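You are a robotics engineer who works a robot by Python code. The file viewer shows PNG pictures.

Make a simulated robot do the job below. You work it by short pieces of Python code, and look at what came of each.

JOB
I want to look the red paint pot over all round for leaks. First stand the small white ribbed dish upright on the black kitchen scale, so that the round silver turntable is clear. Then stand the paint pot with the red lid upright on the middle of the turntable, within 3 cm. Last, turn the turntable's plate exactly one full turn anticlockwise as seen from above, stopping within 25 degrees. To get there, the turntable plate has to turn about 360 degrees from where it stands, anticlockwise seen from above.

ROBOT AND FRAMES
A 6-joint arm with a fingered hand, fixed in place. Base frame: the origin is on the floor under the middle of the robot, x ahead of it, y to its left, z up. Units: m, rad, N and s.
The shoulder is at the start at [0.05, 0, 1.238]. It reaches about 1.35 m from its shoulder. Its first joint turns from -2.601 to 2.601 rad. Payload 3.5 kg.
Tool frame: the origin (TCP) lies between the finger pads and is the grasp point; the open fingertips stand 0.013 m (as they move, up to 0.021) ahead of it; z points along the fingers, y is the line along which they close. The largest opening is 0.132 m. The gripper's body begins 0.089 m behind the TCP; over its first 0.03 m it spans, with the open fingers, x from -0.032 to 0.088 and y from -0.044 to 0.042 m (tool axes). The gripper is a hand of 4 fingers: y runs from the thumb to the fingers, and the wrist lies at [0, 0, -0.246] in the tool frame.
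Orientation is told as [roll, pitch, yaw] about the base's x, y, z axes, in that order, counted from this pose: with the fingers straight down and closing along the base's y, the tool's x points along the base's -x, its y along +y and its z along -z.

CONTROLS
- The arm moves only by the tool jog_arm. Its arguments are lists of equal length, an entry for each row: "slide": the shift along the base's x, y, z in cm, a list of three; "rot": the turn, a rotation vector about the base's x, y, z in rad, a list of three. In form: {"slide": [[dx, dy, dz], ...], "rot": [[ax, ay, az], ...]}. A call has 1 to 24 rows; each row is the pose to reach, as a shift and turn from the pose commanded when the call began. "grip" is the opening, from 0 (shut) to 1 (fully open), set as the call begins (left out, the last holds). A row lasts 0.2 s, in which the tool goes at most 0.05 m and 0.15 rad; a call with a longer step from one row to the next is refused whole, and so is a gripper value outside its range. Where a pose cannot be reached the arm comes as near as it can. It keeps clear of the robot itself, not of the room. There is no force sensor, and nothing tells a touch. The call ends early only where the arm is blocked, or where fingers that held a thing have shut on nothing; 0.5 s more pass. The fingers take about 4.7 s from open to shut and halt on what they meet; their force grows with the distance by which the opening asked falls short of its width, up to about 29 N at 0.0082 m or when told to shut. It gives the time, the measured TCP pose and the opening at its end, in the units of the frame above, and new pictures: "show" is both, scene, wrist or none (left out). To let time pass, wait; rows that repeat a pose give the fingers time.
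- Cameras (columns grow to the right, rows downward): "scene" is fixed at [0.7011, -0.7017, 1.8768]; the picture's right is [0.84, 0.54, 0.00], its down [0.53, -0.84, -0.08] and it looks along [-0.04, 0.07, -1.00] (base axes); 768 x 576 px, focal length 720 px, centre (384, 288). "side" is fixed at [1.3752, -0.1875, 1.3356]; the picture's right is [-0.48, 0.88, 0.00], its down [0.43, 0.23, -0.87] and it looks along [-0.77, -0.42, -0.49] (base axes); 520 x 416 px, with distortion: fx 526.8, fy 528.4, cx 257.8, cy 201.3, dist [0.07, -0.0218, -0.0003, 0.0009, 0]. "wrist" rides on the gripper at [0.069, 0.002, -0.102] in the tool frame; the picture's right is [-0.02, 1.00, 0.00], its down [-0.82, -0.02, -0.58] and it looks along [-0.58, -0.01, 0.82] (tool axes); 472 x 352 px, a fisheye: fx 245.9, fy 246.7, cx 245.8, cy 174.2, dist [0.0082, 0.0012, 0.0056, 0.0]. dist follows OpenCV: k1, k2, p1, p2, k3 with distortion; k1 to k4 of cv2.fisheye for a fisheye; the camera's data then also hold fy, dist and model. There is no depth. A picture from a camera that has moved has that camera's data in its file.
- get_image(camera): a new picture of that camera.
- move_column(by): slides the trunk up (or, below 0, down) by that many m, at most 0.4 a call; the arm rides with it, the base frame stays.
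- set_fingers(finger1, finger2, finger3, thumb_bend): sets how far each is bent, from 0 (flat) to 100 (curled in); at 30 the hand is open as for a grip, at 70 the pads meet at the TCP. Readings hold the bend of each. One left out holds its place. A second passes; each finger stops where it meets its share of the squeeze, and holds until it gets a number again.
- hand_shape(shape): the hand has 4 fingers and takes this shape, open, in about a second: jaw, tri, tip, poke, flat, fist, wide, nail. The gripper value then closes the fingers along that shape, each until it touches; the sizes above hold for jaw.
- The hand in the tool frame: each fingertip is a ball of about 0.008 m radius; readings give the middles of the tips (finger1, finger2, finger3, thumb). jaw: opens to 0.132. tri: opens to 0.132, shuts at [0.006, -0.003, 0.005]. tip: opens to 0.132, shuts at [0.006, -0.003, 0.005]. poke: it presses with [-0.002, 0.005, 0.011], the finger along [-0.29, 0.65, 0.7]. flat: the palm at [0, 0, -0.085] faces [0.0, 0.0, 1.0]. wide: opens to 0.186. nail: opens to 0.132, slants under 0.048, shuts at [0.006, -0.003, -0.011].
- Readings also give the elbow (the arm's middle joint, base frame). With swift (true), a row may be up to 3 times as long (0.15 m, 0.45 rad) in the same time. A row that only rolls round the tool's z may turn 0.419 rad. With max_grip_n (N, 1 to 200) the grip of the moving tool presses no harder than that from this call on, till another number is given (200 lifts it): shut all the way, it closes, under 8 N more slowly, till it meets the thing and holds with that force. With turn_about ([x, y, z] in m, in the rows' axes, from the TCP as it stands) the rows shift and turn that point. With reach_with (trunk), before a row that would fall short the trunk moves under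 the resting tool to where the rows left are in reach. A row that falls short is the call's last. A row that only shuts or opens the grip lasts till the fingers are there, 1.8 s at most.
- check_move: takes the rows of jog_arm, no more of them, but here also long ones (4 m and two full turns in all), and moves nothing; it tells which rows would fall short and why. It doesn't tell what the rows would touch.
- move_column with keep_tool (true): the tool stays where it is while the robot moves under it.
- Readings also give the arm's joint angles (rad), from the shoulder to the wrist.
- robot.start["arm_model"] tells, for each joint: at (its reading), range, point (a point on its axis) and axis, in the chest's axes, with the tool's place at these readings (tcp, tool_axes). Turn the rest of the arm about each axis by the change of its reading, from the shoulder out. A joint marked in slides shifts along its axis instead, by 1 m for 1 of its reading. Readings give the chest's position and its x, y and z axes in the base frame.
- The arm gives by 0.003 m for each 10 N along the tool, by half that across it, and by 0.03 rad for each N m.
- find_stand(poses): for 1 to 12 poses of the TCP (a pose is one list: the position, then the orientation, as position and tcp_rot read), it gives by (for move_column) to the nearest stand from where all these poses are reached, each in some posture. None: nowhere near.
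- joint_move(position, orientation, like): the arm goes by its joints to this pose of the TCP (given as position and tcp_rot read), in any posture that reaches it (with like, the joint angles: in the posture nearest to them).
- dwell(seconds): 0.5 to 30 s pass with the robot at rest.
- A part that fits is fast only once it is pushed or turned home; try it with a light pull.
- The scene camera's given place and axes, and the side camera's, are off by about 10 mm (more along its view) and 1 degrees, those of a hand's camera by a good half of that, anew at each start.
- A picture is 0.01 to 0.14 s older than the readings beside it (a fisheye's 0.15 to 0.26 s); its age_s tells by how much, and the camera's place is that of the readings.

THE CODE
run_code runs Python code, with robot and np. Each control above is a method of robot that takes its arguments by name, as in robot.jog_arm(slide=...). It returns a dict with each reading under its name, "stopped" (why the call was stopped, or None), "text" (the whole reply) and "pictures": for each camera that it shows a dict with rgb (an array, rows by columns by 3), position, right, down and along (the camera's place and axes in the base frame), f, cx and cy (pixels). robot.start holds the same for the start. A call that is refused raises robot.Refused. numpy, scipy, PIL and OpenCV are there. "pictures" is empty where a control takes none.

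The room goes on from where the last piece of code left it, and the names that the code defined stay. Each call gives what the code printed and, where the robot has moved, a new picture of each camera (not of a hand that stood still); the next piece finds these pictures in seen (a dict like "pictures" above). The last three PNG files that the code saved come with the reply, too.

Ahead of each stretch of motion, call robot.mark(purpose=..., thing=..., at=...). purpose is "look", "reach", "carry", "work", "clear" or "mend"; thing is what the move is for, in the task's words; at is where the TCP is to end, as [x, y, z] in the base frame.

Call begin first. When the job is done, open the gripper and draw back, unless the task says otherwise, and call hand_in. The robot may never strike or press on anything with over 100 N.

Request:
begin()

```text
The code runs in /workdir/runs/start0.
clock: 0.0
position: [0.6867, -0.4234, 0.9914]
tcp_rot: [-0.001, 0.0, -0.001]
finger_gap: 0.1316
shape: jaw
bend: [30.0, 30.0, 30.0, 30.0]
fingertips: [[0.018, 0.0735, 0.0046], [-0.0176, 0.0743, 0.0052], [-0.0178, -0.0733, 0.0054], [0.0184, -0.0743, 0.0057]]
joint angles: [0.586, 0.0, 0.131, 0.154, 0.0, -1.571, -2.157]
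elbow: [0.6061, -0.3683, 1.2387]
trunk travel left (down, up): [-0.903, 0.067]
chest position: [0.0007, 0.0001, 1.2382]
chest axes: [[1.0, 0.0002, 0.0], [-0.0002, 1.0, 0.0], [0.0, 0.0, 1.0]]
at 0 s; pictures: scene, wrist, side
```

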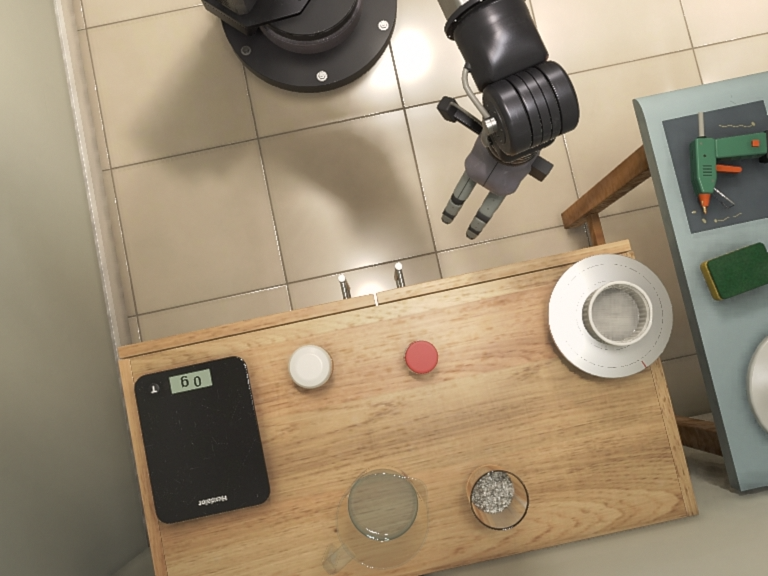

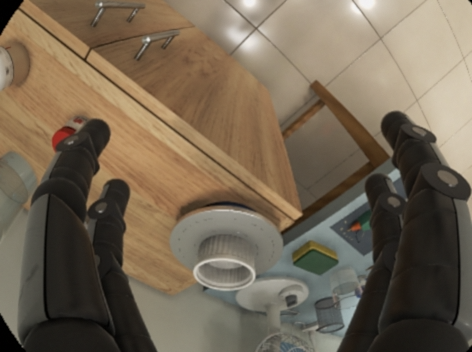

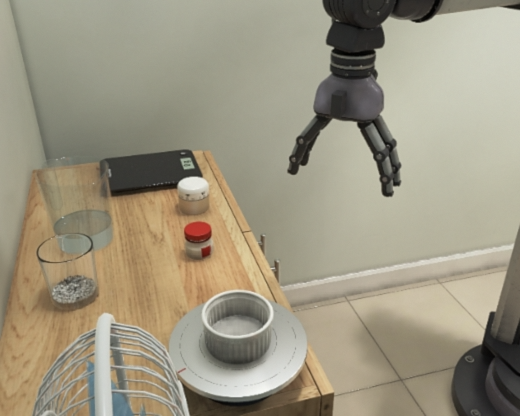

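```python
import numpy as np, cv2, json
from PIL import Image
print(robot.start.keys())
for k,v in robot.start.items():
    if k not in ('pictures','text'): print(k, v)
P=robot.start['pictures']
for c,p in P.items():
    print(c,{k:v for k,v in p.items() if k!='rgb'})
def up(img,box,s,name):
    x0,y0,x1,y1=box
    im=Image.fromarray(img[y0:y1,x0:x1]).resize(((x1-x0)*s,(y1-y0)*s),Image.BICUBIC); im.save(name)
up(P['scene']['rgb'],(530,235,700,395),6,'a.png')
up(P['side']['rgb'],(150,270,330,416),6,'b.png')
up(P['wrist']['rgb'],(150,180,310,310),6,'c.png')
```

```text
dict_keys(['stopped', 'text', 'clock', 'position', 'tcp_rot', 'finger_gap', 'shape', 'bend', 'fingertips', 'joint angles', 'elbow', 'trunk travel left (down, up)', 'chest position', 'chest axes', 'pictures', 'arm_model'])
stopped None
clock 0.0
position [0.6867, -0.4234, 0.9914]
tcp_rot [-0.001, 0.0, -0.001]
finger_gap 0.1316
shape jaw
bend [30.0, 30.0, 30.0, 30.0]
fingertips [[0.018, 0.0735, 0.0046], [-0.0176, 0.0743, 0.0052], [-0.0178, -0.0733, 0.0054], [0.0184, -0.0743, 0.0057]]
joint angles [0.586, 0.0, 0.131, 0.154, 0.0, -1.571, -2.157]
elbow [0.6061, -0.3683, 1.2387]
trunk travel left (down, up) [-0.903, 0.067]
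chest position [0.0007, 0.0001, 1.2382]
chest axes [[1.0, 0.0002, 0.0], [-0.0002, 1.0, 0.0], [0.0, 0.0, 1.0]]
arm_model {'at': [0.58713, 0.0, 0.13142, 0.15411, 0.0, -1.5708, -2.1581], 'range': [[-2.56563, 2.56563], [0.0, 0.0], [0.0, 0.31416], [0.0, 0.31416], [-2.86234, 2.86234], [-2.00713, 2.00713], [-3.00197, 3.00197]], 'point': [[0.05, 0.0, -0.11], [0.05, 0.0, 0.0], [0.4591, -0.2722, 0.0], [0.6041, -0.3686, 0.0], [0.6041, -0.3686, 0.0], [0.6873, -0.424, 0.0], [0.6873, -0.424, -0.065]], 'axis': [[0.0, 0.0, -1.0], [0.0, 0.0, 0.0], [0.8326, -0.5539, 0.0], [0.8326, -0.5539, 0.0], [0.8326, -0.5539, 0.0], [-0.5539, -0.8326, 0.0], [0.0, 0.0, -1.0]], 'slides': [False, False, True, True, False, False, False], 'tcp': [0.6873, -0.424, -0.2463], 'tool_axes': [[-1.0, -0.0002, 0.0], [-0.0002, 1.0, 0.0], [0.0, 0.0, -1.0]]}
scene {'position': array([ 0.7011, -0.7017,  1.8768]), 'right': array([0.8442, 0.5361, 0.    ]), 'down': array([ 0.5342, -0.8413, -0.083 ]), 'along': array([-0.0445,  0.07  , -0.9966]), 'f': 720.1, 'cx': 384.0, 'cy': 288.0, 'age_s': 0.022}
wrist {'position': array([ 0.6189, -0.4208,  1.0931]), 'right': array([ 0.0234,  0.9997, -0.001 ]), 'down': array([ 0.8167, -0.0186,  0.5768]), 'along': array([ 0.5766, -0.0143, -0.8169]), 'f': 245.9, 'cx': 245.8, 'cy': 174.2, 'fy': 246.7, 'dist': array([0.0082, 0.0012, 0.0056, 0.    ]), 'model': 'fisheye', 'age_s': 0.167}
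side {'position': array([ 1.3752, -0.1875,  1.3356]), 'right': array([-0.4776,  0.8786,  0.    ]), 'down': array([ 0.4262,  0.2317, -0.8745]), 'along': array([-0.7683, -0.4177, -0.4851]), 'f': 526.8, 'cx': 257.8, 'cy': 201.3, 'fy': 528.4, 'dist': array([ 0.07  , -0.0218, -0.0003,  0.0009,  0.    ]), 'model': 'radial', 'age_s': 0.016}
at 0 s; pictures: a.png, b.png, c.png
```

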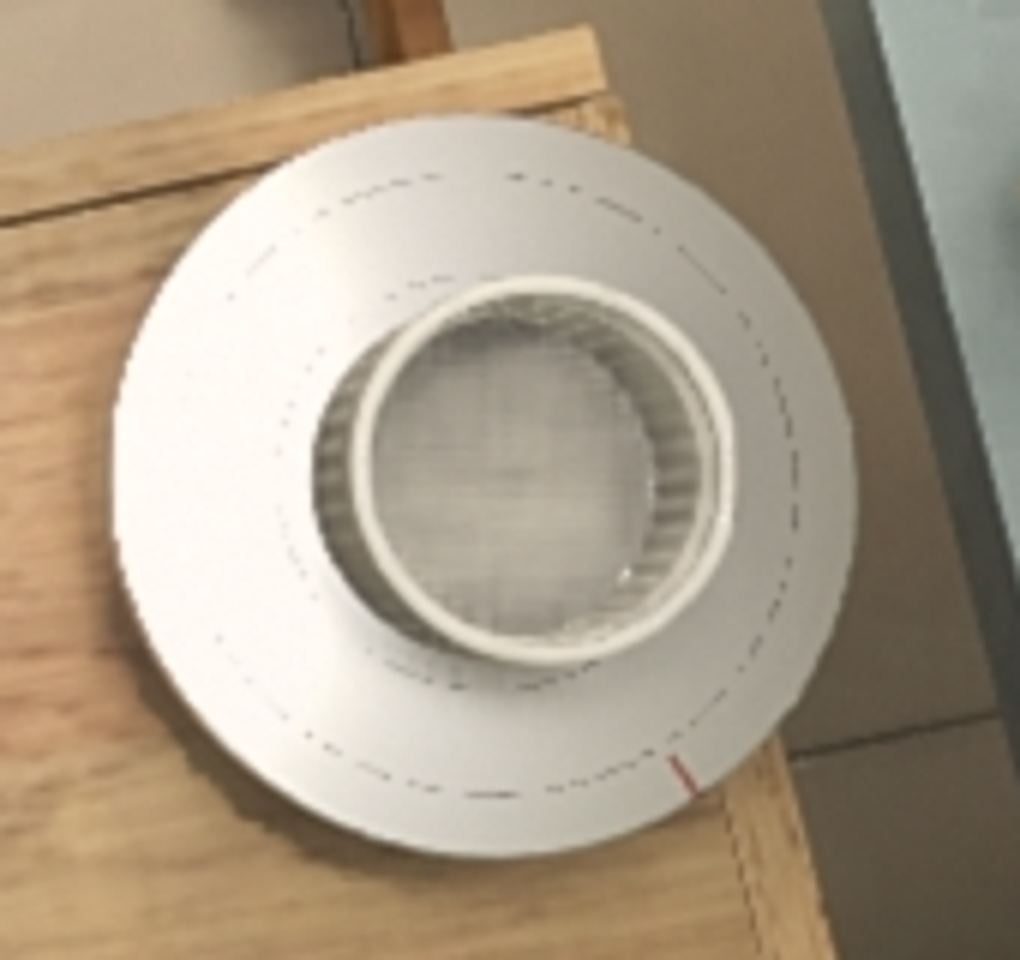

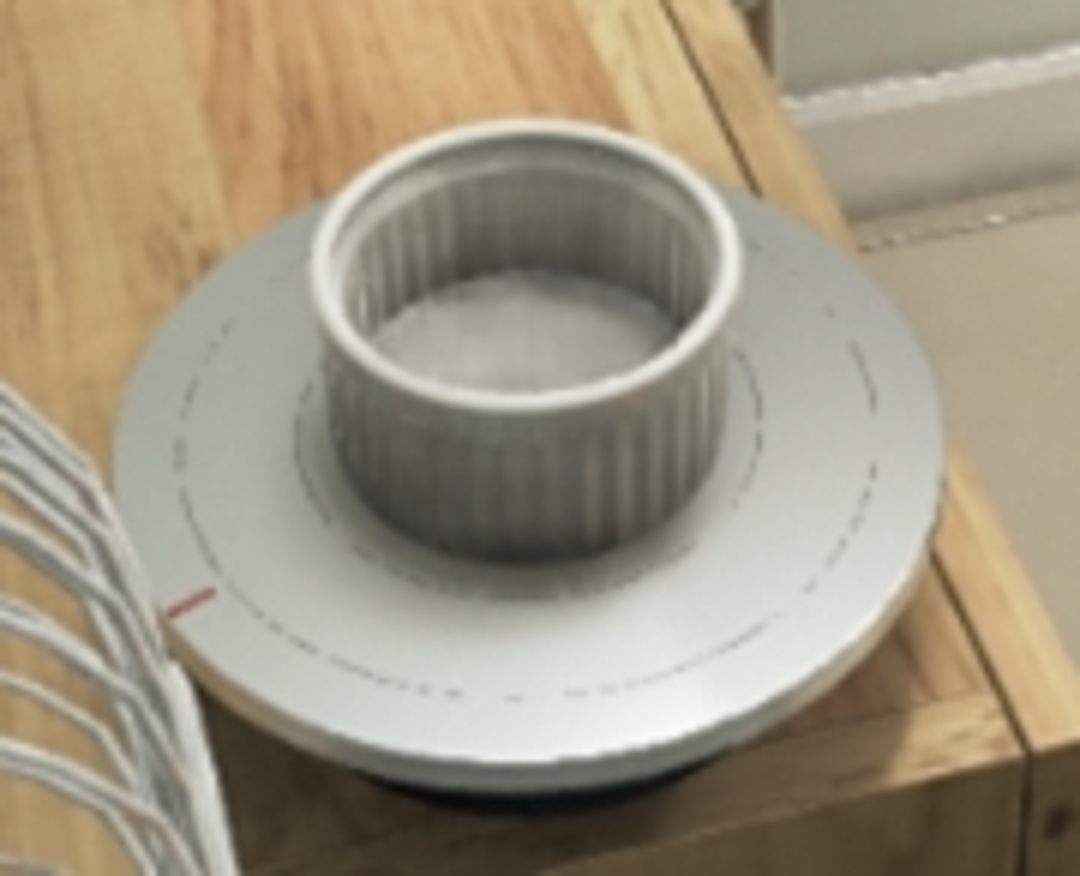

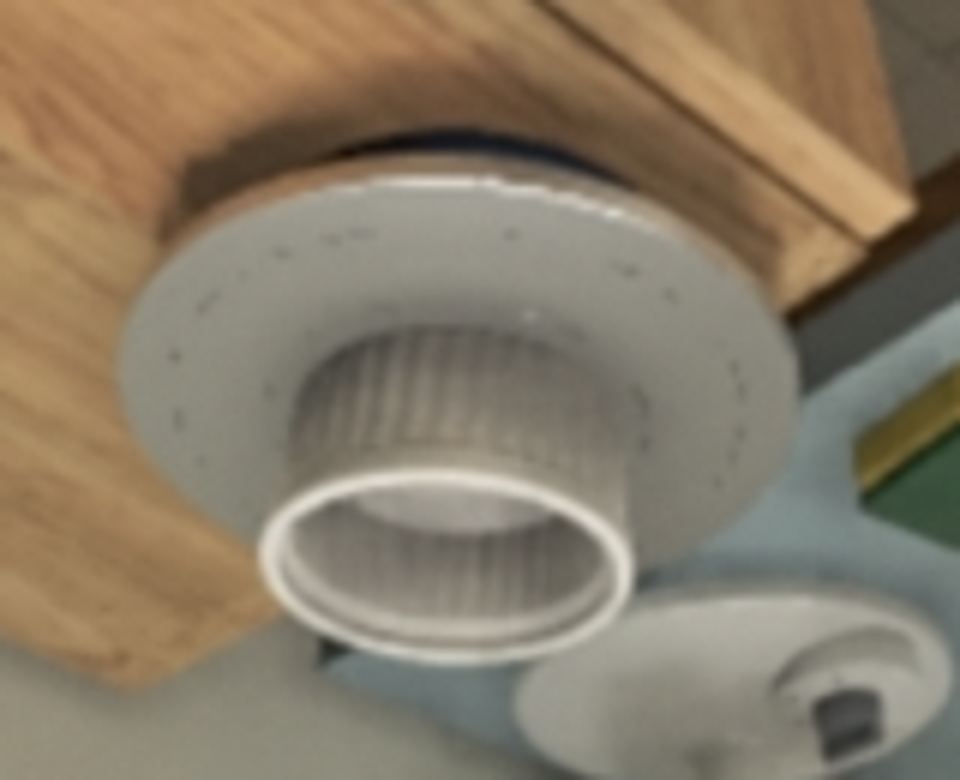

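```python
up(P['scene']['rgb'],(110,245,460,576),4,'a.png')
up(P['side']['rgb'],(20,135,300,320),5,'b.png')
up(P['wrist']['rgb'],(0,0,472,352),3,'c.png')
```

```text
at 0 s; pictures: a.png, b.png, c.png
```

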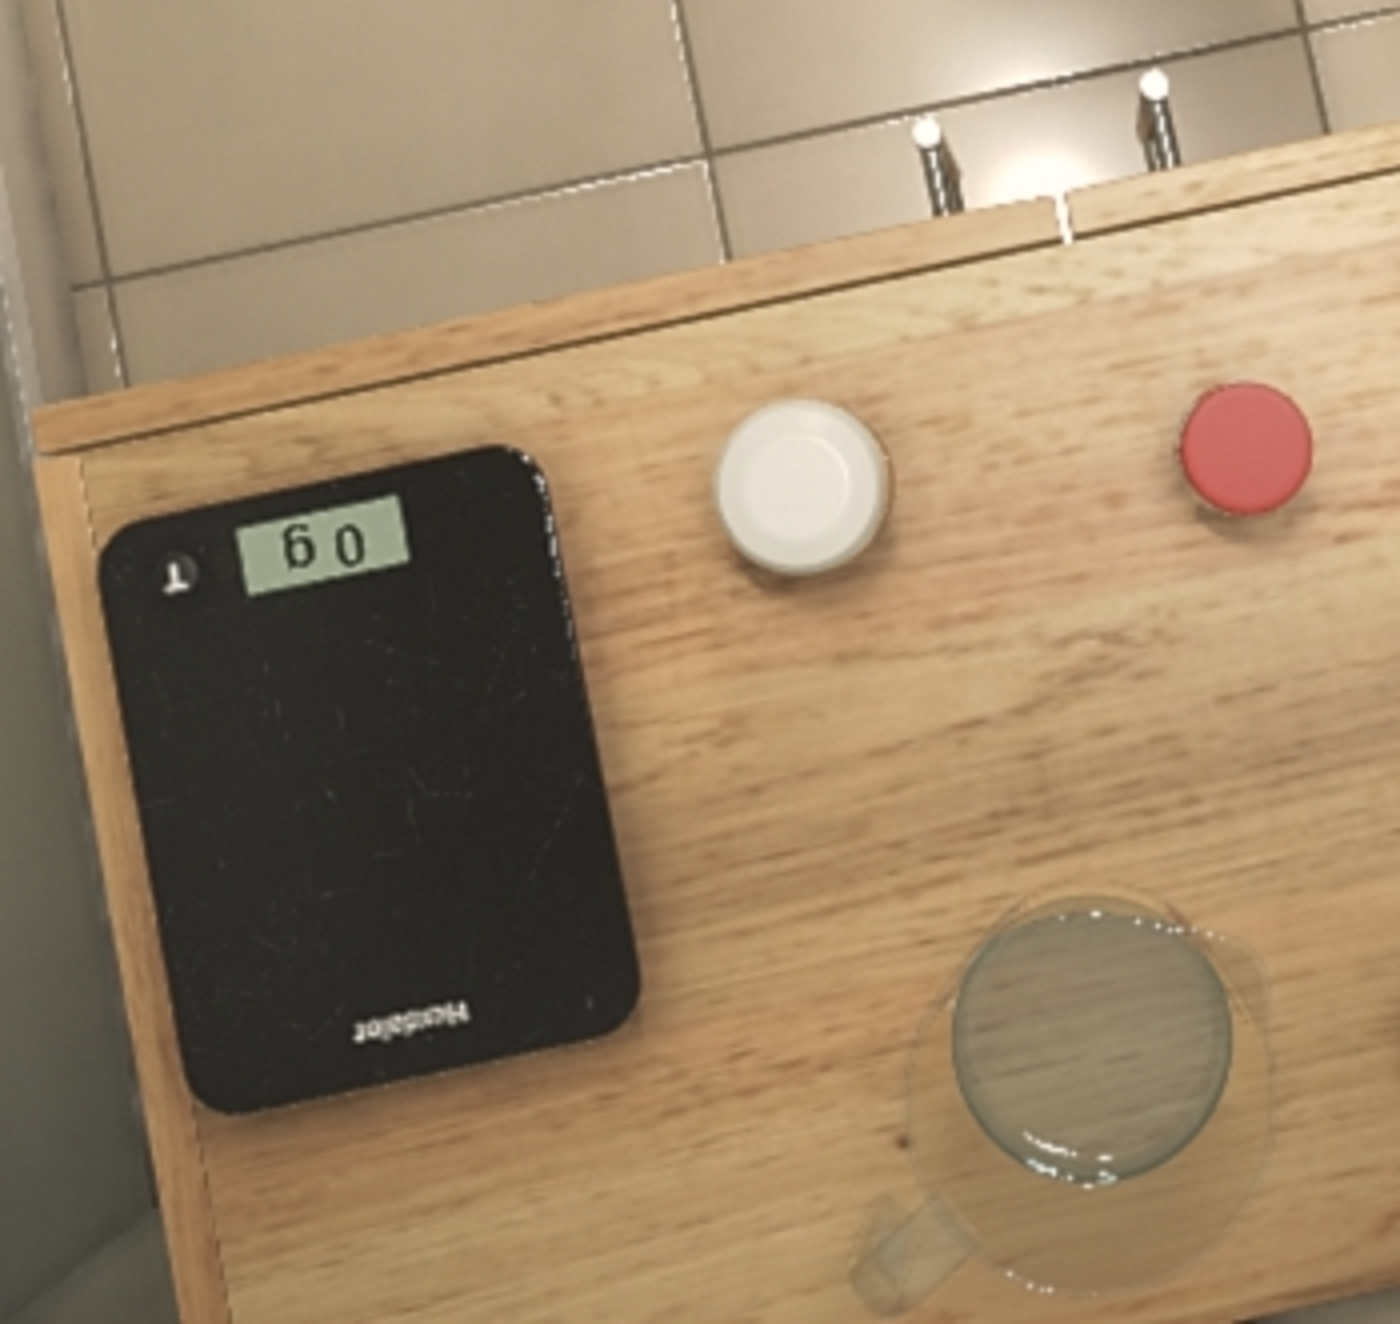

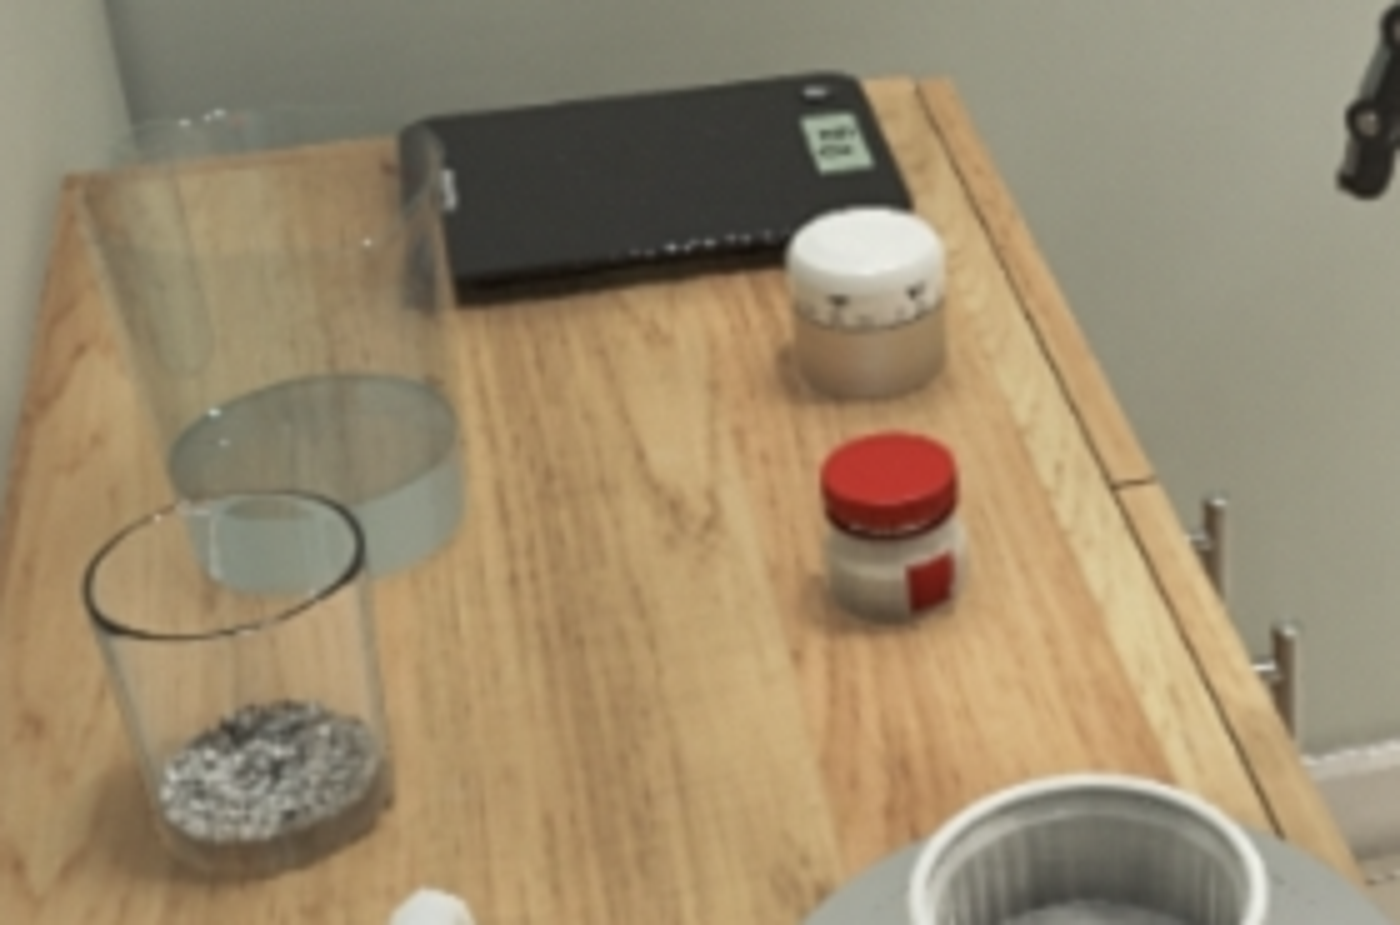

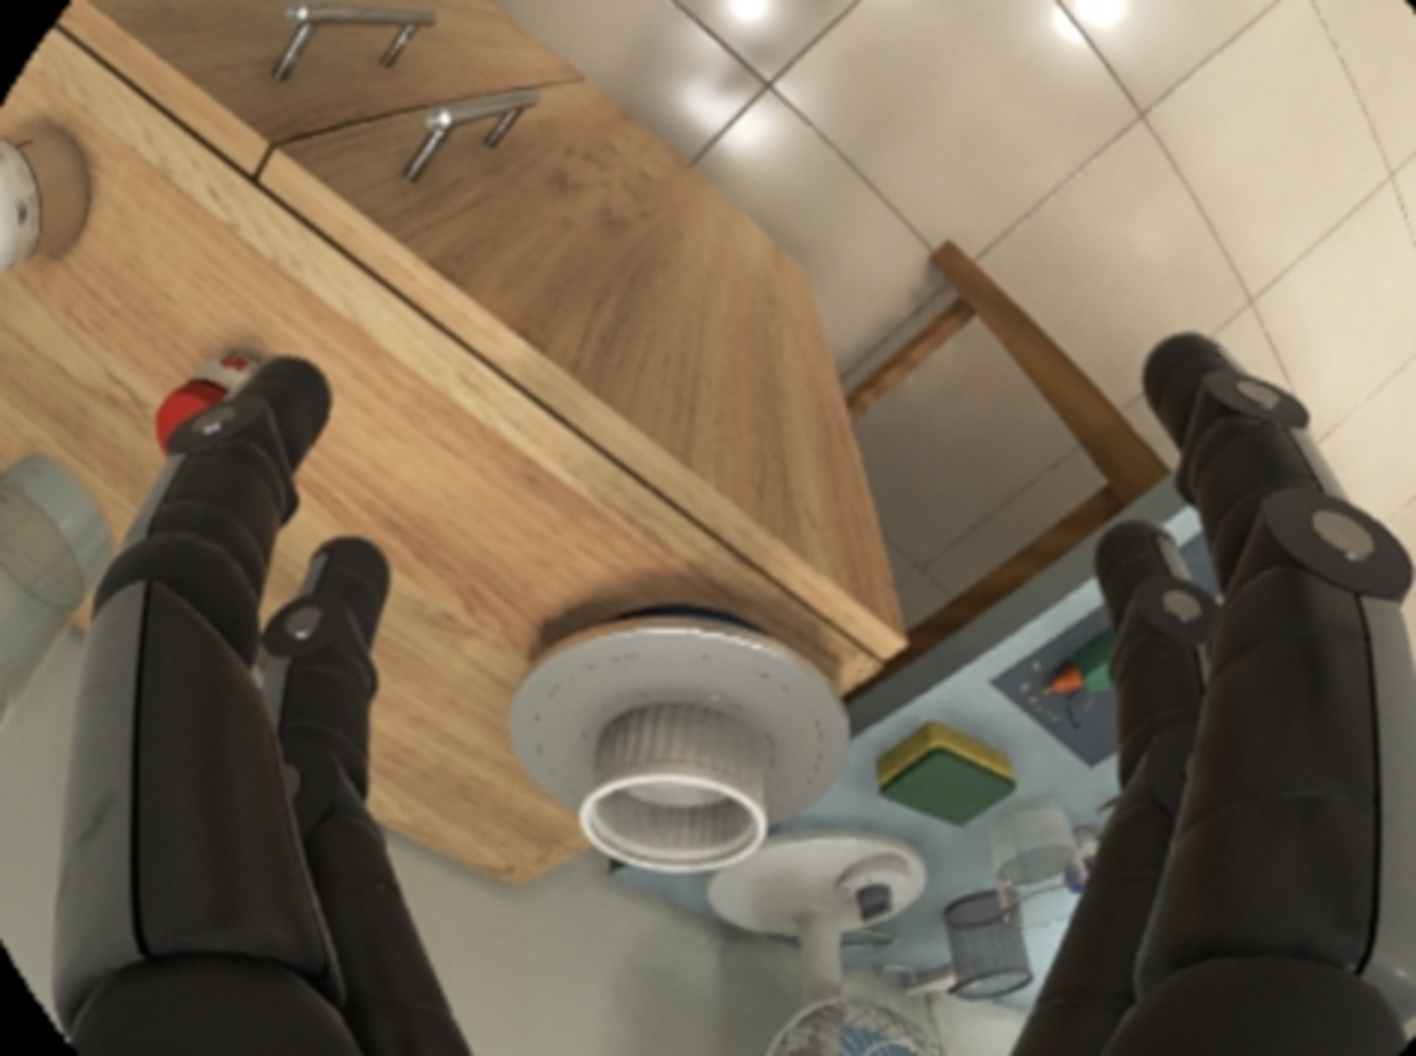

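```python
up(P['scene']['rgb'],(420,70,590,250),6,'a.png')
up(P['side']['rgb'],(270,30,420,210),6,'b.png')
up(P['scene']['rgb'],(560,60,768,530),3,'c.png')
```

```text
at 0 s; pictures: a.png, b.png, c.png
```

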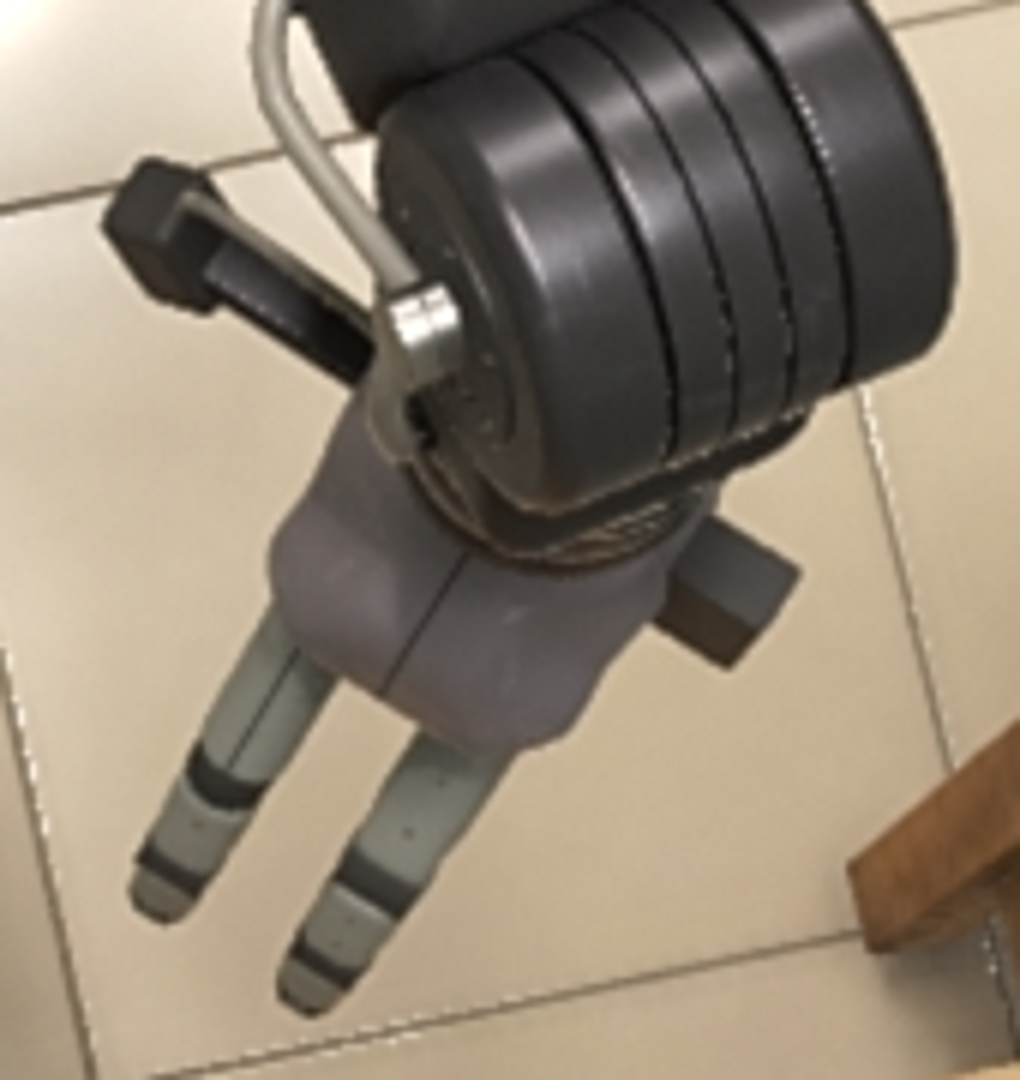

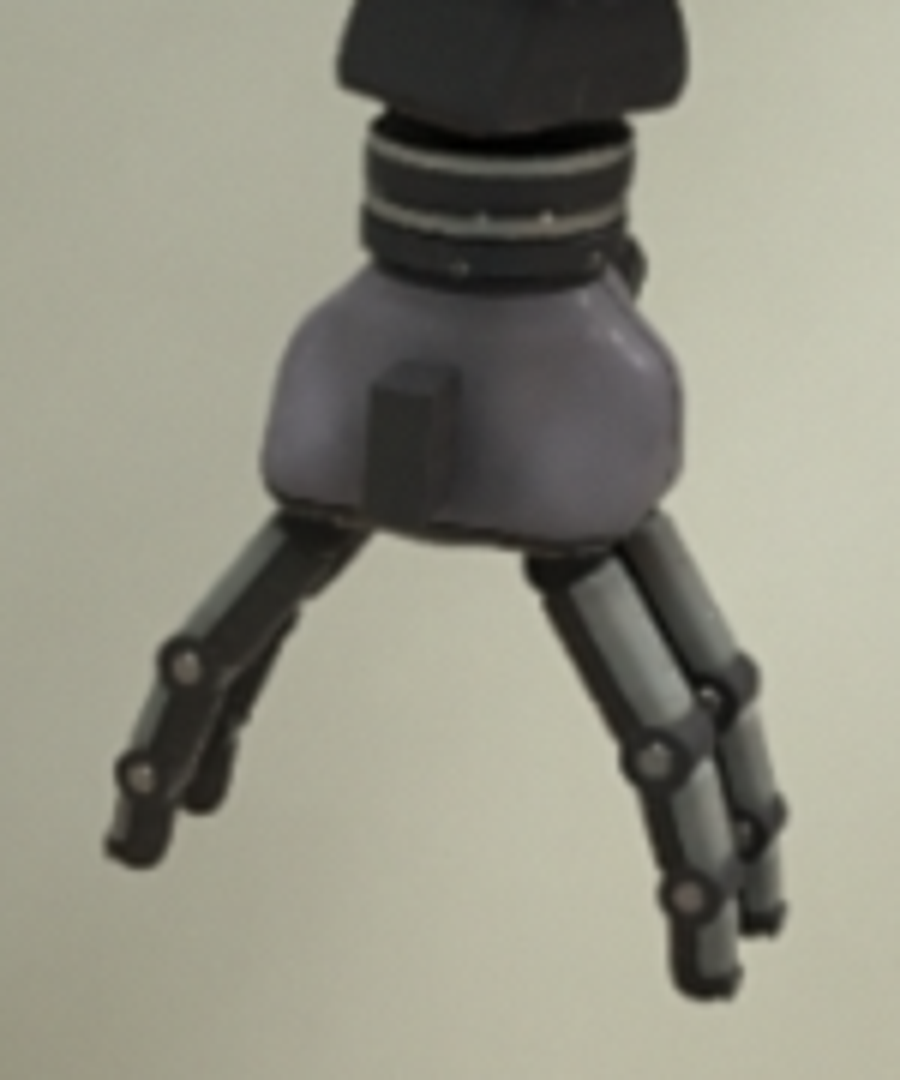

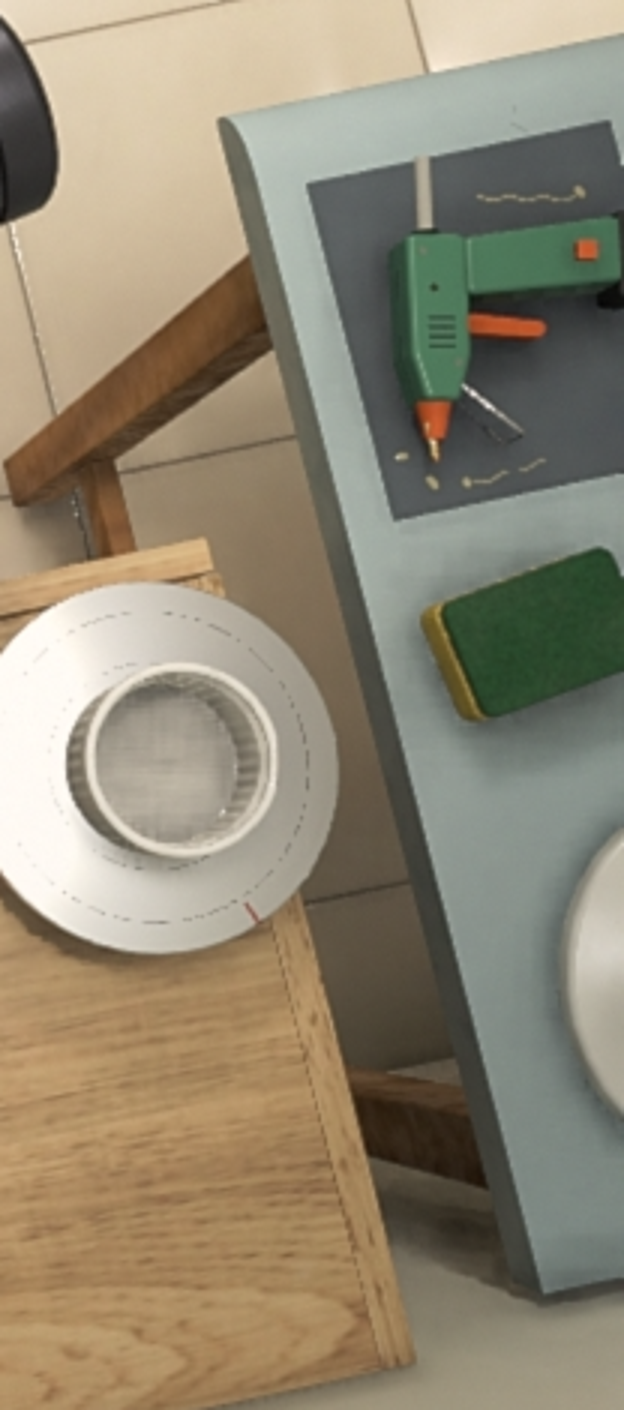

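```python
from scipy.spatial.transform import Rotation as Rot
from scipy.optimize import least_squares
R0=np.diag([-1.,1,-1])
def toolR(rpy): return Rot.from_euler('xyz',rpy).as_matrix()@R0
def cam(p,d=None):
    R=np.array([p['right'],p['down'],p['along']]).T
    u,_,vt=np.linalg.svd(R); R=u@vt
    t=np.array(p['position'],float)
    if d is not None:
        t=t+R@d[:3]; R=R@Rot.from_rotvec(d[3:6]).as_matrix()
    return dict(R=R,t=t,fx=p['f'],fy=p.get('fy',p['f']),cx=p['cx'],cy=p['cy'],dist=p.get('dist'),model=p.get('model'))
def proj(c,X):
    X=np.atleast_2d(X); q=(X-c['t'])@c['R']
    if c['model']=='fisheye':
        r=np.hypot(q[:,0],q[:,1]); th=np.arctan2(r,q[:,2]); k=c['dist']
        td=th*(1+k[0]*th**2+k[1]*th**4+k[2]*th**6+k[3]*th**8)
        x=q[:,0]/r*td; y=q[:,1]/r*td
    else:
        x=q[:,0]/q[:,2]; y=q[:,1]/q[:,2]
        if c['model']=='radial':
            k1,k2,p1,p2,k3=c['dist']; r2=x*x+y*y; f=1+k1*r2+k2*r2**2+k3*r2**3
            x,y=x*f+2*p1*x*y+p2*(r2+2*x*x), y*f+p1*(r2+2*y*y)+2*p2*x*y
    return np.c_[c['fx']*x+c['cx'],c['fy']*y+c['cy']]
def rays(c,uv):
    uv=np.atleast_2d(np.array(uv,float)); K=np.array([[c['fx'],0,c['cx']],[0,c['fy'],c['cy']],[0,0,1]])
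    if c['model']=='fisheye': n=cv2.fisheye.undistortPoints(uv[:,None,:],K,np.array(c['dist']))[:,0]
    elif c['model']=='radial': n=cv2.undistortPoints(uv[:,None,:],K,np.array(c['dist']))[:,0]
    else: n=(uv-[c['cx'],c['cy']])/[c['fx'],c['fy']]
    d=np.c_[n,np.ones(len(n))]@c['R'].T
    return d/np.linalg.norm(d,axis=1)[:,None]
def onz(c,uv,z):
    d=rays(c,uv); return c['t']+d*((z-c['t'][2])/d[:,2])[:,None]
def tri(obs):
    A=np.zeros((3,3));b=np.zeros(3)
    for c,uv in obs:
        d=rays(c,uv)[0]; M=np.eye(3)-np.outer(d,d); A+=M; b+=M@c['t']
    return np.linalg.solve(A,b)
def cp(x0,y0,s): return lambda X,Y:(x0+X/s,y0+Y/s)
sA=cp(530,235,6); dA=cp(150,270,6); wA=cp(150,180,6); sB=cp(110,245,4); dB=cp(20,135,5); wB=cp(0,0,3); sC=cp(420,70,6); dC=cp(270,30,6); sD=cp(560,60,3)
pts={
'mark_o':{'scene':sA(697,797),'side':dA(167,614)},
'mark_i':{'scene':sA(672,755),'side':dA(215,592)},
'cornerR':{'scene':sA(590,25),'wrist':wA(915,208)},
'gapR':{'scene':sA(607,93),'side':dA(1027,755),'wrist':wA(868,245)},
'hL':{'scene':sB(927,131),'side':dB(1216,500),'wrist':wB(297,13)},
'hR':{'scene':sB(1153,84),'side':dB(1286,628),'wrist':wB(437,119)},
'gapM':{'scene':sB(1068,243),'side':dB(1116,487),'wrist':wB(256,180)},
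'cornerL':{'scene':sB(33,408),'side':dB(950,77)},
'd1':{'scene':sB(237,528),'side':dB(853,113)},
'd2':{'scene':sB(398,494),'side':dB(873,167)},
'd3':{'scene':sB(410,561),'side':dB(818,174)},
'd4':{'scene':sB(249,595),'side':dB(800,118)},
'lid':{'scene':sB(1247,448),'side':dB(890,468)},
'white':{'scene':sB(797,488),'side':dB(866,240)},
'backR':{'scene':sD(415,1362),'wrist':wA(135,692)},
'mat':{'scene':sD(394,521),'wrist':wB(990,682)},
'nozzle':{'scene':sD(436,460),'wrist':wB(1043,691)},
}
C0={k:cam(P[k]) for k in P}
for n,o in pts.items():
    X=tri([(C0[k],uv) for k,uv in o.items()]); print(n,X.round(4),{k:(proj(C0[k],X)[0]-uv).round(1) for k,uv in o.items()})
def tipsW(r): return np.array(r['position'])+np.array(r['fingertips'])@toolR(r['tcp_rot']).T
T=tipsW(robot.start); print(T)
print((proj(C0['scene'],T)-[420,70])*6,(proj(C0['side'],T)-[270,30])*6,proj(C0['wrist'],T)*3)
```

```text
mark_o [ 1.0225 -0.5105  0.8392] {'scene': array([ -1.6, -12.3]), 'side': array([-14.7,   1.2])}
mark_i [ 1.0128 -0.5051  0.8389] {'scene': array([ -1.4, -12.1]), 'side': array([-14.3,   1.2])}
cornerR [ 0.9308 -0.3414  0.7761] {'scene': array([ 6.3, -8.9]), 'wrist': array([-8.8, -1.6])}
gapR [ 0.9322 -0.3527  0.7925] {'scene': array([  4.2, -15.2]), 'side': array([-10.8,   1.9]), 'wrist': array([-6. , -0.5])}
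hL [ 0.5698 -0.6304  0.7448] {'scene': array([ -3.7, -12.6]), 'side': array([-7.6,  0.6]), 'wrist': array([0.9, 4.9])}
hR [ 0.6361 -0.5653  0.7417] {'scene': array([ -2.7, -12.8]), 'side': array([-8.4,  1.6]), 'wrist': array([-0.5,  3.9])}
gapM [ 0.6434 -0.6387  0.7895] {'scene': array([ -2.8, -13.5]), 'side': array([-9.7,  0.7]), 'wrist': array([1.3, 3. ])}
cornerL [ 0.3553 -0.8997  0.7965] {'scene': array([ -0.1, -11.3]), 'side': array([-6.6,  0.4])}
d1 [ 0.4488 -0.8925  0.8155] {'scene': array([ -0.3, -11.3]), 'side': array([-7. ,  0.2])}
d2 [ 0.4917 -0.8511  0.8144] {'scene': array([ -0.4, -11. ]), 'side': array([-7.1,  0.3])}
d3 [ 0.5089 -0.8694  0.8141] {'scene': array([ -0.5, -10.9]), 'side': array([-7.1,  0.2])}
d4 [ 0.4662 -0.9105  0.8162] {'scene': array([ -0.4, -11.2]), 'side': array([-6.9,  0.1])}
lid [ 0.7435 -0.6698  0.8443] {'scene': array([ -0.7, -12. ]), 'side': array([-9.8,  0.5])}
white [ 0.6164 -0.7672  0.8533] {'scene': array([ -0.6, -12.1]), 'side': array([-8.5,  0.3])}
backR [ 1.2309 -0.6486  0.7883] {'scene': array([ 7.3, -3.8]), 'wrist': array([-3.8, -2. ])}
mat [ 1.0174 -0.2633  0.7352] {'scene': array([  5.9, -11.3]), 'wrist': array([-8.8, -0.6])}
nozzle [ 1.0126 -0.229   0.7534] {'scene': array([  5.2, -12.7]), 'wrist': array([-9.5,  0.1])}
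[[ 0.6687735  -0.34988667  0.9867265 ]
 [ 0.70437429 -0.34912287  0.9861257 ]
 [ 0.70442669 -0.49672313  0.9860733 ]
 [ 0.6682257  -0.49768723  0.9857743 ]]
[[547.36424975 175.23654849]
 [692.4386582  261.35628639]
 [323.95526124 844.44923183]
 [174.27643755 756.93068592]] [[720.16639513 890.42158102]
 [679.66047908 952.68944172]
 [116.03803484 825.66570747]
 [171.51001783 774.4120173 ]] [[1149.42609381  396.92670284]
 [1105.39208916  556.50310288]
 [ 374.4529283   569.61078728]
 [ 316.49655607  409.82317246]]
at 0 s; pictures: none, as the robot has not moved
```

```python
print(onz(C0['scene'],[(404,108),(258,139),(287,284),(437,252)],0))
print(onz(C0['wrist'],[wB(1143,118),wB(770,84),wB(1252,301),wB(1393,177)],0))
print(onz(C0['side'],[(401,379),(346,299)],0))
print(onz(C0['scene'],[(322,76),(384,25),(246,50)],0.03)); print(onz(C0['side'],[(470,359),(493,410)],0.03))
up(P['scene']['rgb'],(190,0,450,160),5,'a.png')
up(P['side']['rgb'],(300,260,520,416),6,'b.png')
```

```text
[[ 0.40378631 -0.13392182  0.        ]
 [ 0.12094892 -0.41366827  0.        ]
 [ 0.39741467 -0.69699999  0.        ]
 [ 0.68394679 -0.41510812  0.        ]]
[[ 0.64950868  0.19809798  0.        ]
 [ 0.64588067 -0.37705597  0.        ]
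 [ 0.93043954  0.48644049  0.        ]
 [ 0.64548625  0.77881898  0.        ]]
[[ 0.07539252 -0.36815138  0.        ]
 [-0.21534811 -0.66008812  0.        ]]
[[ 0.17970666 -0.18582199  0.03      ]
 [ 0.24314312  0.01940851  0.03      ]
 [-0.02844631 -0.2341562   0.03      ]]
[[-0.08937255 -0.19025405  0.03      ]
 [ 0.08725438 -0.09944125  0.03      ]]
at 0 s; pictures: a.png, b.png
```

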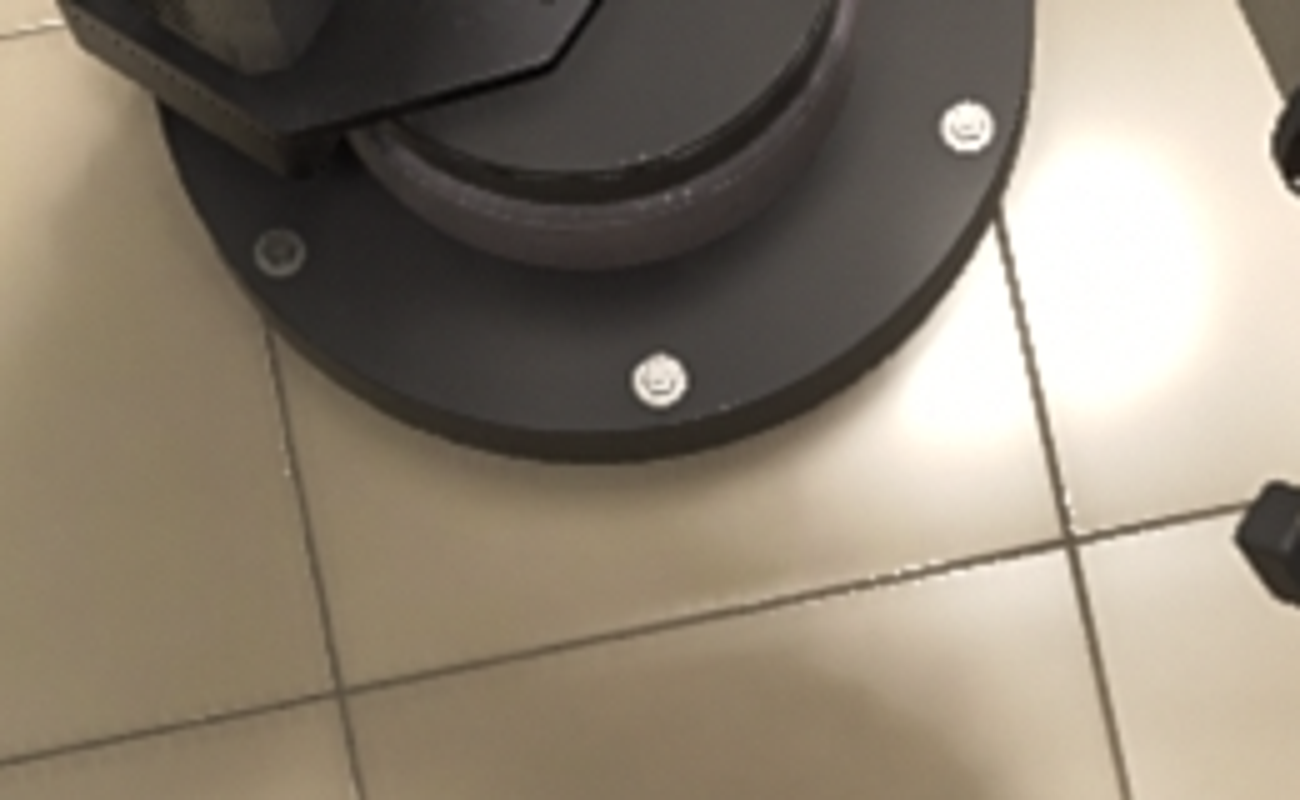

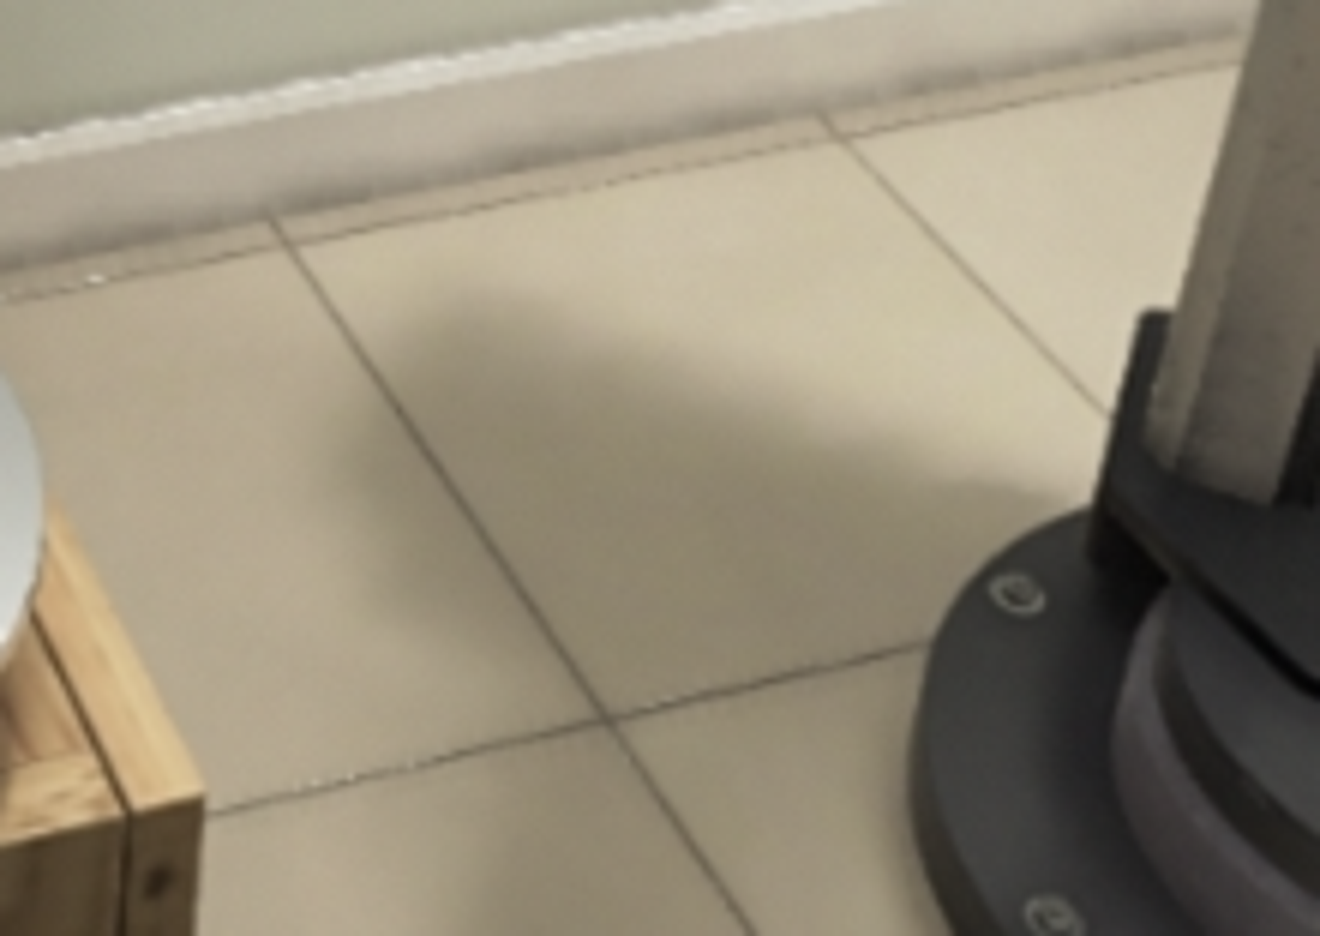

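```python
sE=cp(190,0,5); dE=cp(300,260,6)
tiles=[('scene',(0,0),sE(1070,542)),('scene',(-1,0),sE(341,692)),('scene',(-1,1),sB(708,156)),('scene',(-2,1),sB(108,283)),('scene',(0,1),sB(1304,30)),
('side',(-1,0),dE(607,720)),('side',(-2,0),dE(293,246)),('side',(-2,-1),dE(840,138)),
('wrist',(1,0),wB(1143,118)),('wrist',(0,1),wB(770,84)),('wrist',(2,0),wB(1252,301)),('wrist',(2,-1),wB(1393,177))]
pts['cornerR']['side']=dE(203,797)
pts['b1']={'scene':sE(279,252),'side':dE(1017,594)}
pts['b2']={'scene':sE(659,380),'side':dE(1053,917)}
pts['b3']={'scene':sE(967,126)}
tipobs=[('scene',T[3],sC(166,888)),('scene',T[2],sC(314,982)),('side',T[0],dC(755,908)),('side',T[1],dC(700,970)),('side',T[2],dC(142,840)),('side',T[3],dC(202,787))]
names=list(pts)
X0=[tri([(C0[k],uv) for k,uv in pts[n].items()]) if len(pts[n])>1 else np.array([.24,.02,.05]) for n in names]
keys=['scene','side','wrist']
def unpack(x):
    D={k:x[6*i:6*i+6] for i,k in enumerate(keys)}
    return D,{k:cam(P[k],D[k]) for k in keys},x[18:22],dict(zip(names,x[22:].reshape(-1,3)))
def res(x,verbose=False):
    D,C,g,X=unpack(x); r=[]
    for k in keys:
        s=0.55 if k=='wrist' else 1
        r+=list(D[k]/(s*np.array([.01,.01,.015,.0175,.0175,.0175])))
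    for n in names:
        for k,uv in pts[n].items():
            e=proj(C[k],X[n])[0]-uv; r+=list(e/0.6)
            if verbose: print(n,k,e.round(1))
    u=np.array([np.cos(g[2]),np.sin(g[2])]); v=np.array([u[1],-u[0]])
    for k,(i,j),uv in tiles:
        e=proj(C[k],np.r_[g[:2]+g[3]*(i*u+j*v),0])[0]-uv; r+=list(e/0.6)
        if verbose: print('tile',k,e.round(1))
    for k,Xw,uv in tipobs:
        e=proj(C[k],Xw)[0]-uv; r+=list(e/1.2)
        if verbose: print('tip',k,e.round(1))
    w=proj(C['wrist'],T); e1=(w[0]+w[3])/2-wB(737,388); e2=(w[1]+w[2])/2-wB(741,562)
    r+=list(e1/[2,4])+list(e2/[2,4])
    if verbose: print(e1,e2)
    for a,b in [('cornerR','cornerL'),('gapR','gapM'),('gapR','backR'),('d1','d2'),('d1','d3'),('d1','d4'),('mark_o','mark_i'),('b1','b2'),('b1','b3')]: r.append((X[a][2]-X[b][2])/0.001)
    return np.array(r)
x0=np.r_[np.zeros(18),0.38,-0.1,np.pi/4,0.4,np.ravel(X0)]
sol=least_squares(res,x0,loss='soft_l1'); D,C,g,X=unpack(sol.x); res(sol.x,True)
print(D,g)
for n in names: print(n,X[n].round(4))
print([np.hypot(*(X[b][:2]-[0.05,0])) for b in ('b1','b2','b3')],[np.hypot(*(X[b][:2])) for b in ('b1','b2','b3')])
```

```text
mark_o scene [-0.1 -0.3]
mark_o side [-0.2  0.1]
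mark_i scene [ 0.1 -0. ]
mark_i side [-0.  -0.1]
cornerR scene [-0.1  0.5]
cornerR wrist [0.2 0.1]
cornerR side [ 0.3 -0.1]
gapR scene [0.2 0.3]
gapR side [ 0.1 -0.1]
gapR wrist [ 0.  -0.3]
hL scene [-0.   0.4]
hL side [ 0.5 -0.1]
hL wrist [0.1 0. ]
hR scene [0.  0.4]
hR side [ 0.2 -0.2]
hR wrist [ 0.1 -0.1]
gapM scene [ 0.1 -1. ]
gapM side [-1.   0.1]
gapM wrist [-0.2 -0. ]
cornerL scene [-0.  0.]
cornerL side [0.1 0.2]
d1 scene [-0. -0.]
d1 side [0. 0.]
d2 scene [0.  0.2]
d2 side [ 0.4 -0.1]
d3 scene [0.1 0.2]
d3 side [ 0.4 -0.2]
d4 scene [-0.  0.]
d4 side [0.1 0.2]
lid scene [-0.  -0.1]
lid side [-0.1  0. ]
white scene [-0.  -0.2]
white side [-0.4  0. ]
backR scene [ 0. -0.]
backR wrist [-0.1 -0.1]
mat scene [ 0. -0.]
mat wrist [-0. -0.]
nozzle scene [ 0.1 -0.2]
nozzle wrist [-0.2 -0. ]
b1 scene [ 0.1 -0. ]
b1 side [-0.  -0.2]
b2 scene [-0.2 -0. ]
b2 side [0.  0.2]
b3 scene [-0. -0.]
tile scene [0.1 0. ]
tile scene [-0.1  0.2]
tile scene [-0.  -0.2]
tile scene [-0.1 -0.3]
tile scene [-0. -0.]
tile side [0.  0.1]
tile side [-0.8 -0.2]
tile side [ 0.2 -0. ]
tile wrist [ 0.2 -0.6]
tile wrist [0.2 0.6]
tile wrist [0.1 0.6]
tile wrist [-0.3 -0.2]
tip scene [-0.2 -0.2]
tip scene [-0.3 -1.2]
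tip side [-1.  -0.1]
tip side [1.4 0.2]
tip side [-0.2  0.3]
tip side [-0.9  0.3]
[-0.63703885  1.92770433] [0.55155779 1.62182212]
{'scene': array([ 0.00691226, -0.00769038, -0.00981368,  0.01927721, -0.00544662,
       -0.00975807]), 'side': array([ 0.00014629, -0.00802991,  0.00251232, -0.00460932, -0.00787681,
        0.00071362]), 'wrist': array([ 2.99396895e-04, -7.70975625e-05,  1.17347357e-02,  3.95425273e-04,
       -4.84521915e-03,  1.46877019e-03])} [ 0.37028126 -0.09545765  0.78448077  0.40224983]
mark_o [ 1.0177 -0.4975  0.8504]
mark_i [ 1.008  -0.4924  0.8503]
cornerR [ 0.911  -0.3355  0.7979]
gapR [ 0.9237 -0.3478  0.7984]
hL [ 0.5708 -0.6207  0.7539]
hR [ 0.6357 -0.5561  0.7533]
gapM [ 0.6433 -0.6282  0.7982]
cornerL [ 0.3502 -0.8947  0.798 ]
d1 [ 0.4455 -0.8859  0.8186]
d2 [ 0.4885 -0.8435  0.8186]
d3 [ 0.5062 -0.8613  0.8185]
d4 [ 0.4632 -0.9036  0.8188]
lid [ 0.7407 -0.6593  0.8516]
white [ 0.614  -0.7583  0.8587]
backR [ 1.2077 -0.6296  0.7984]
mat [ 0.9993 -0.2571  0.7507]
nozzle [ 0.9978 -0.2217  0.7638]
b1 [-0.0593 -0.2062  0.0515]
b2 [ 0.1485 -0.1558  0.0517]
b3 [0.2091 0.0504 0.0515]
[np.float64(0.23340888229352835), np.float64(0.18433618529792925), np.float64(0.1669191242111742)] [np.float64(0.21458066201273104), np.float64(0.21523224808812874), np.float64(0.2151146479429126)]
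at 0 s; pictures: none, as the robot has not moved
```

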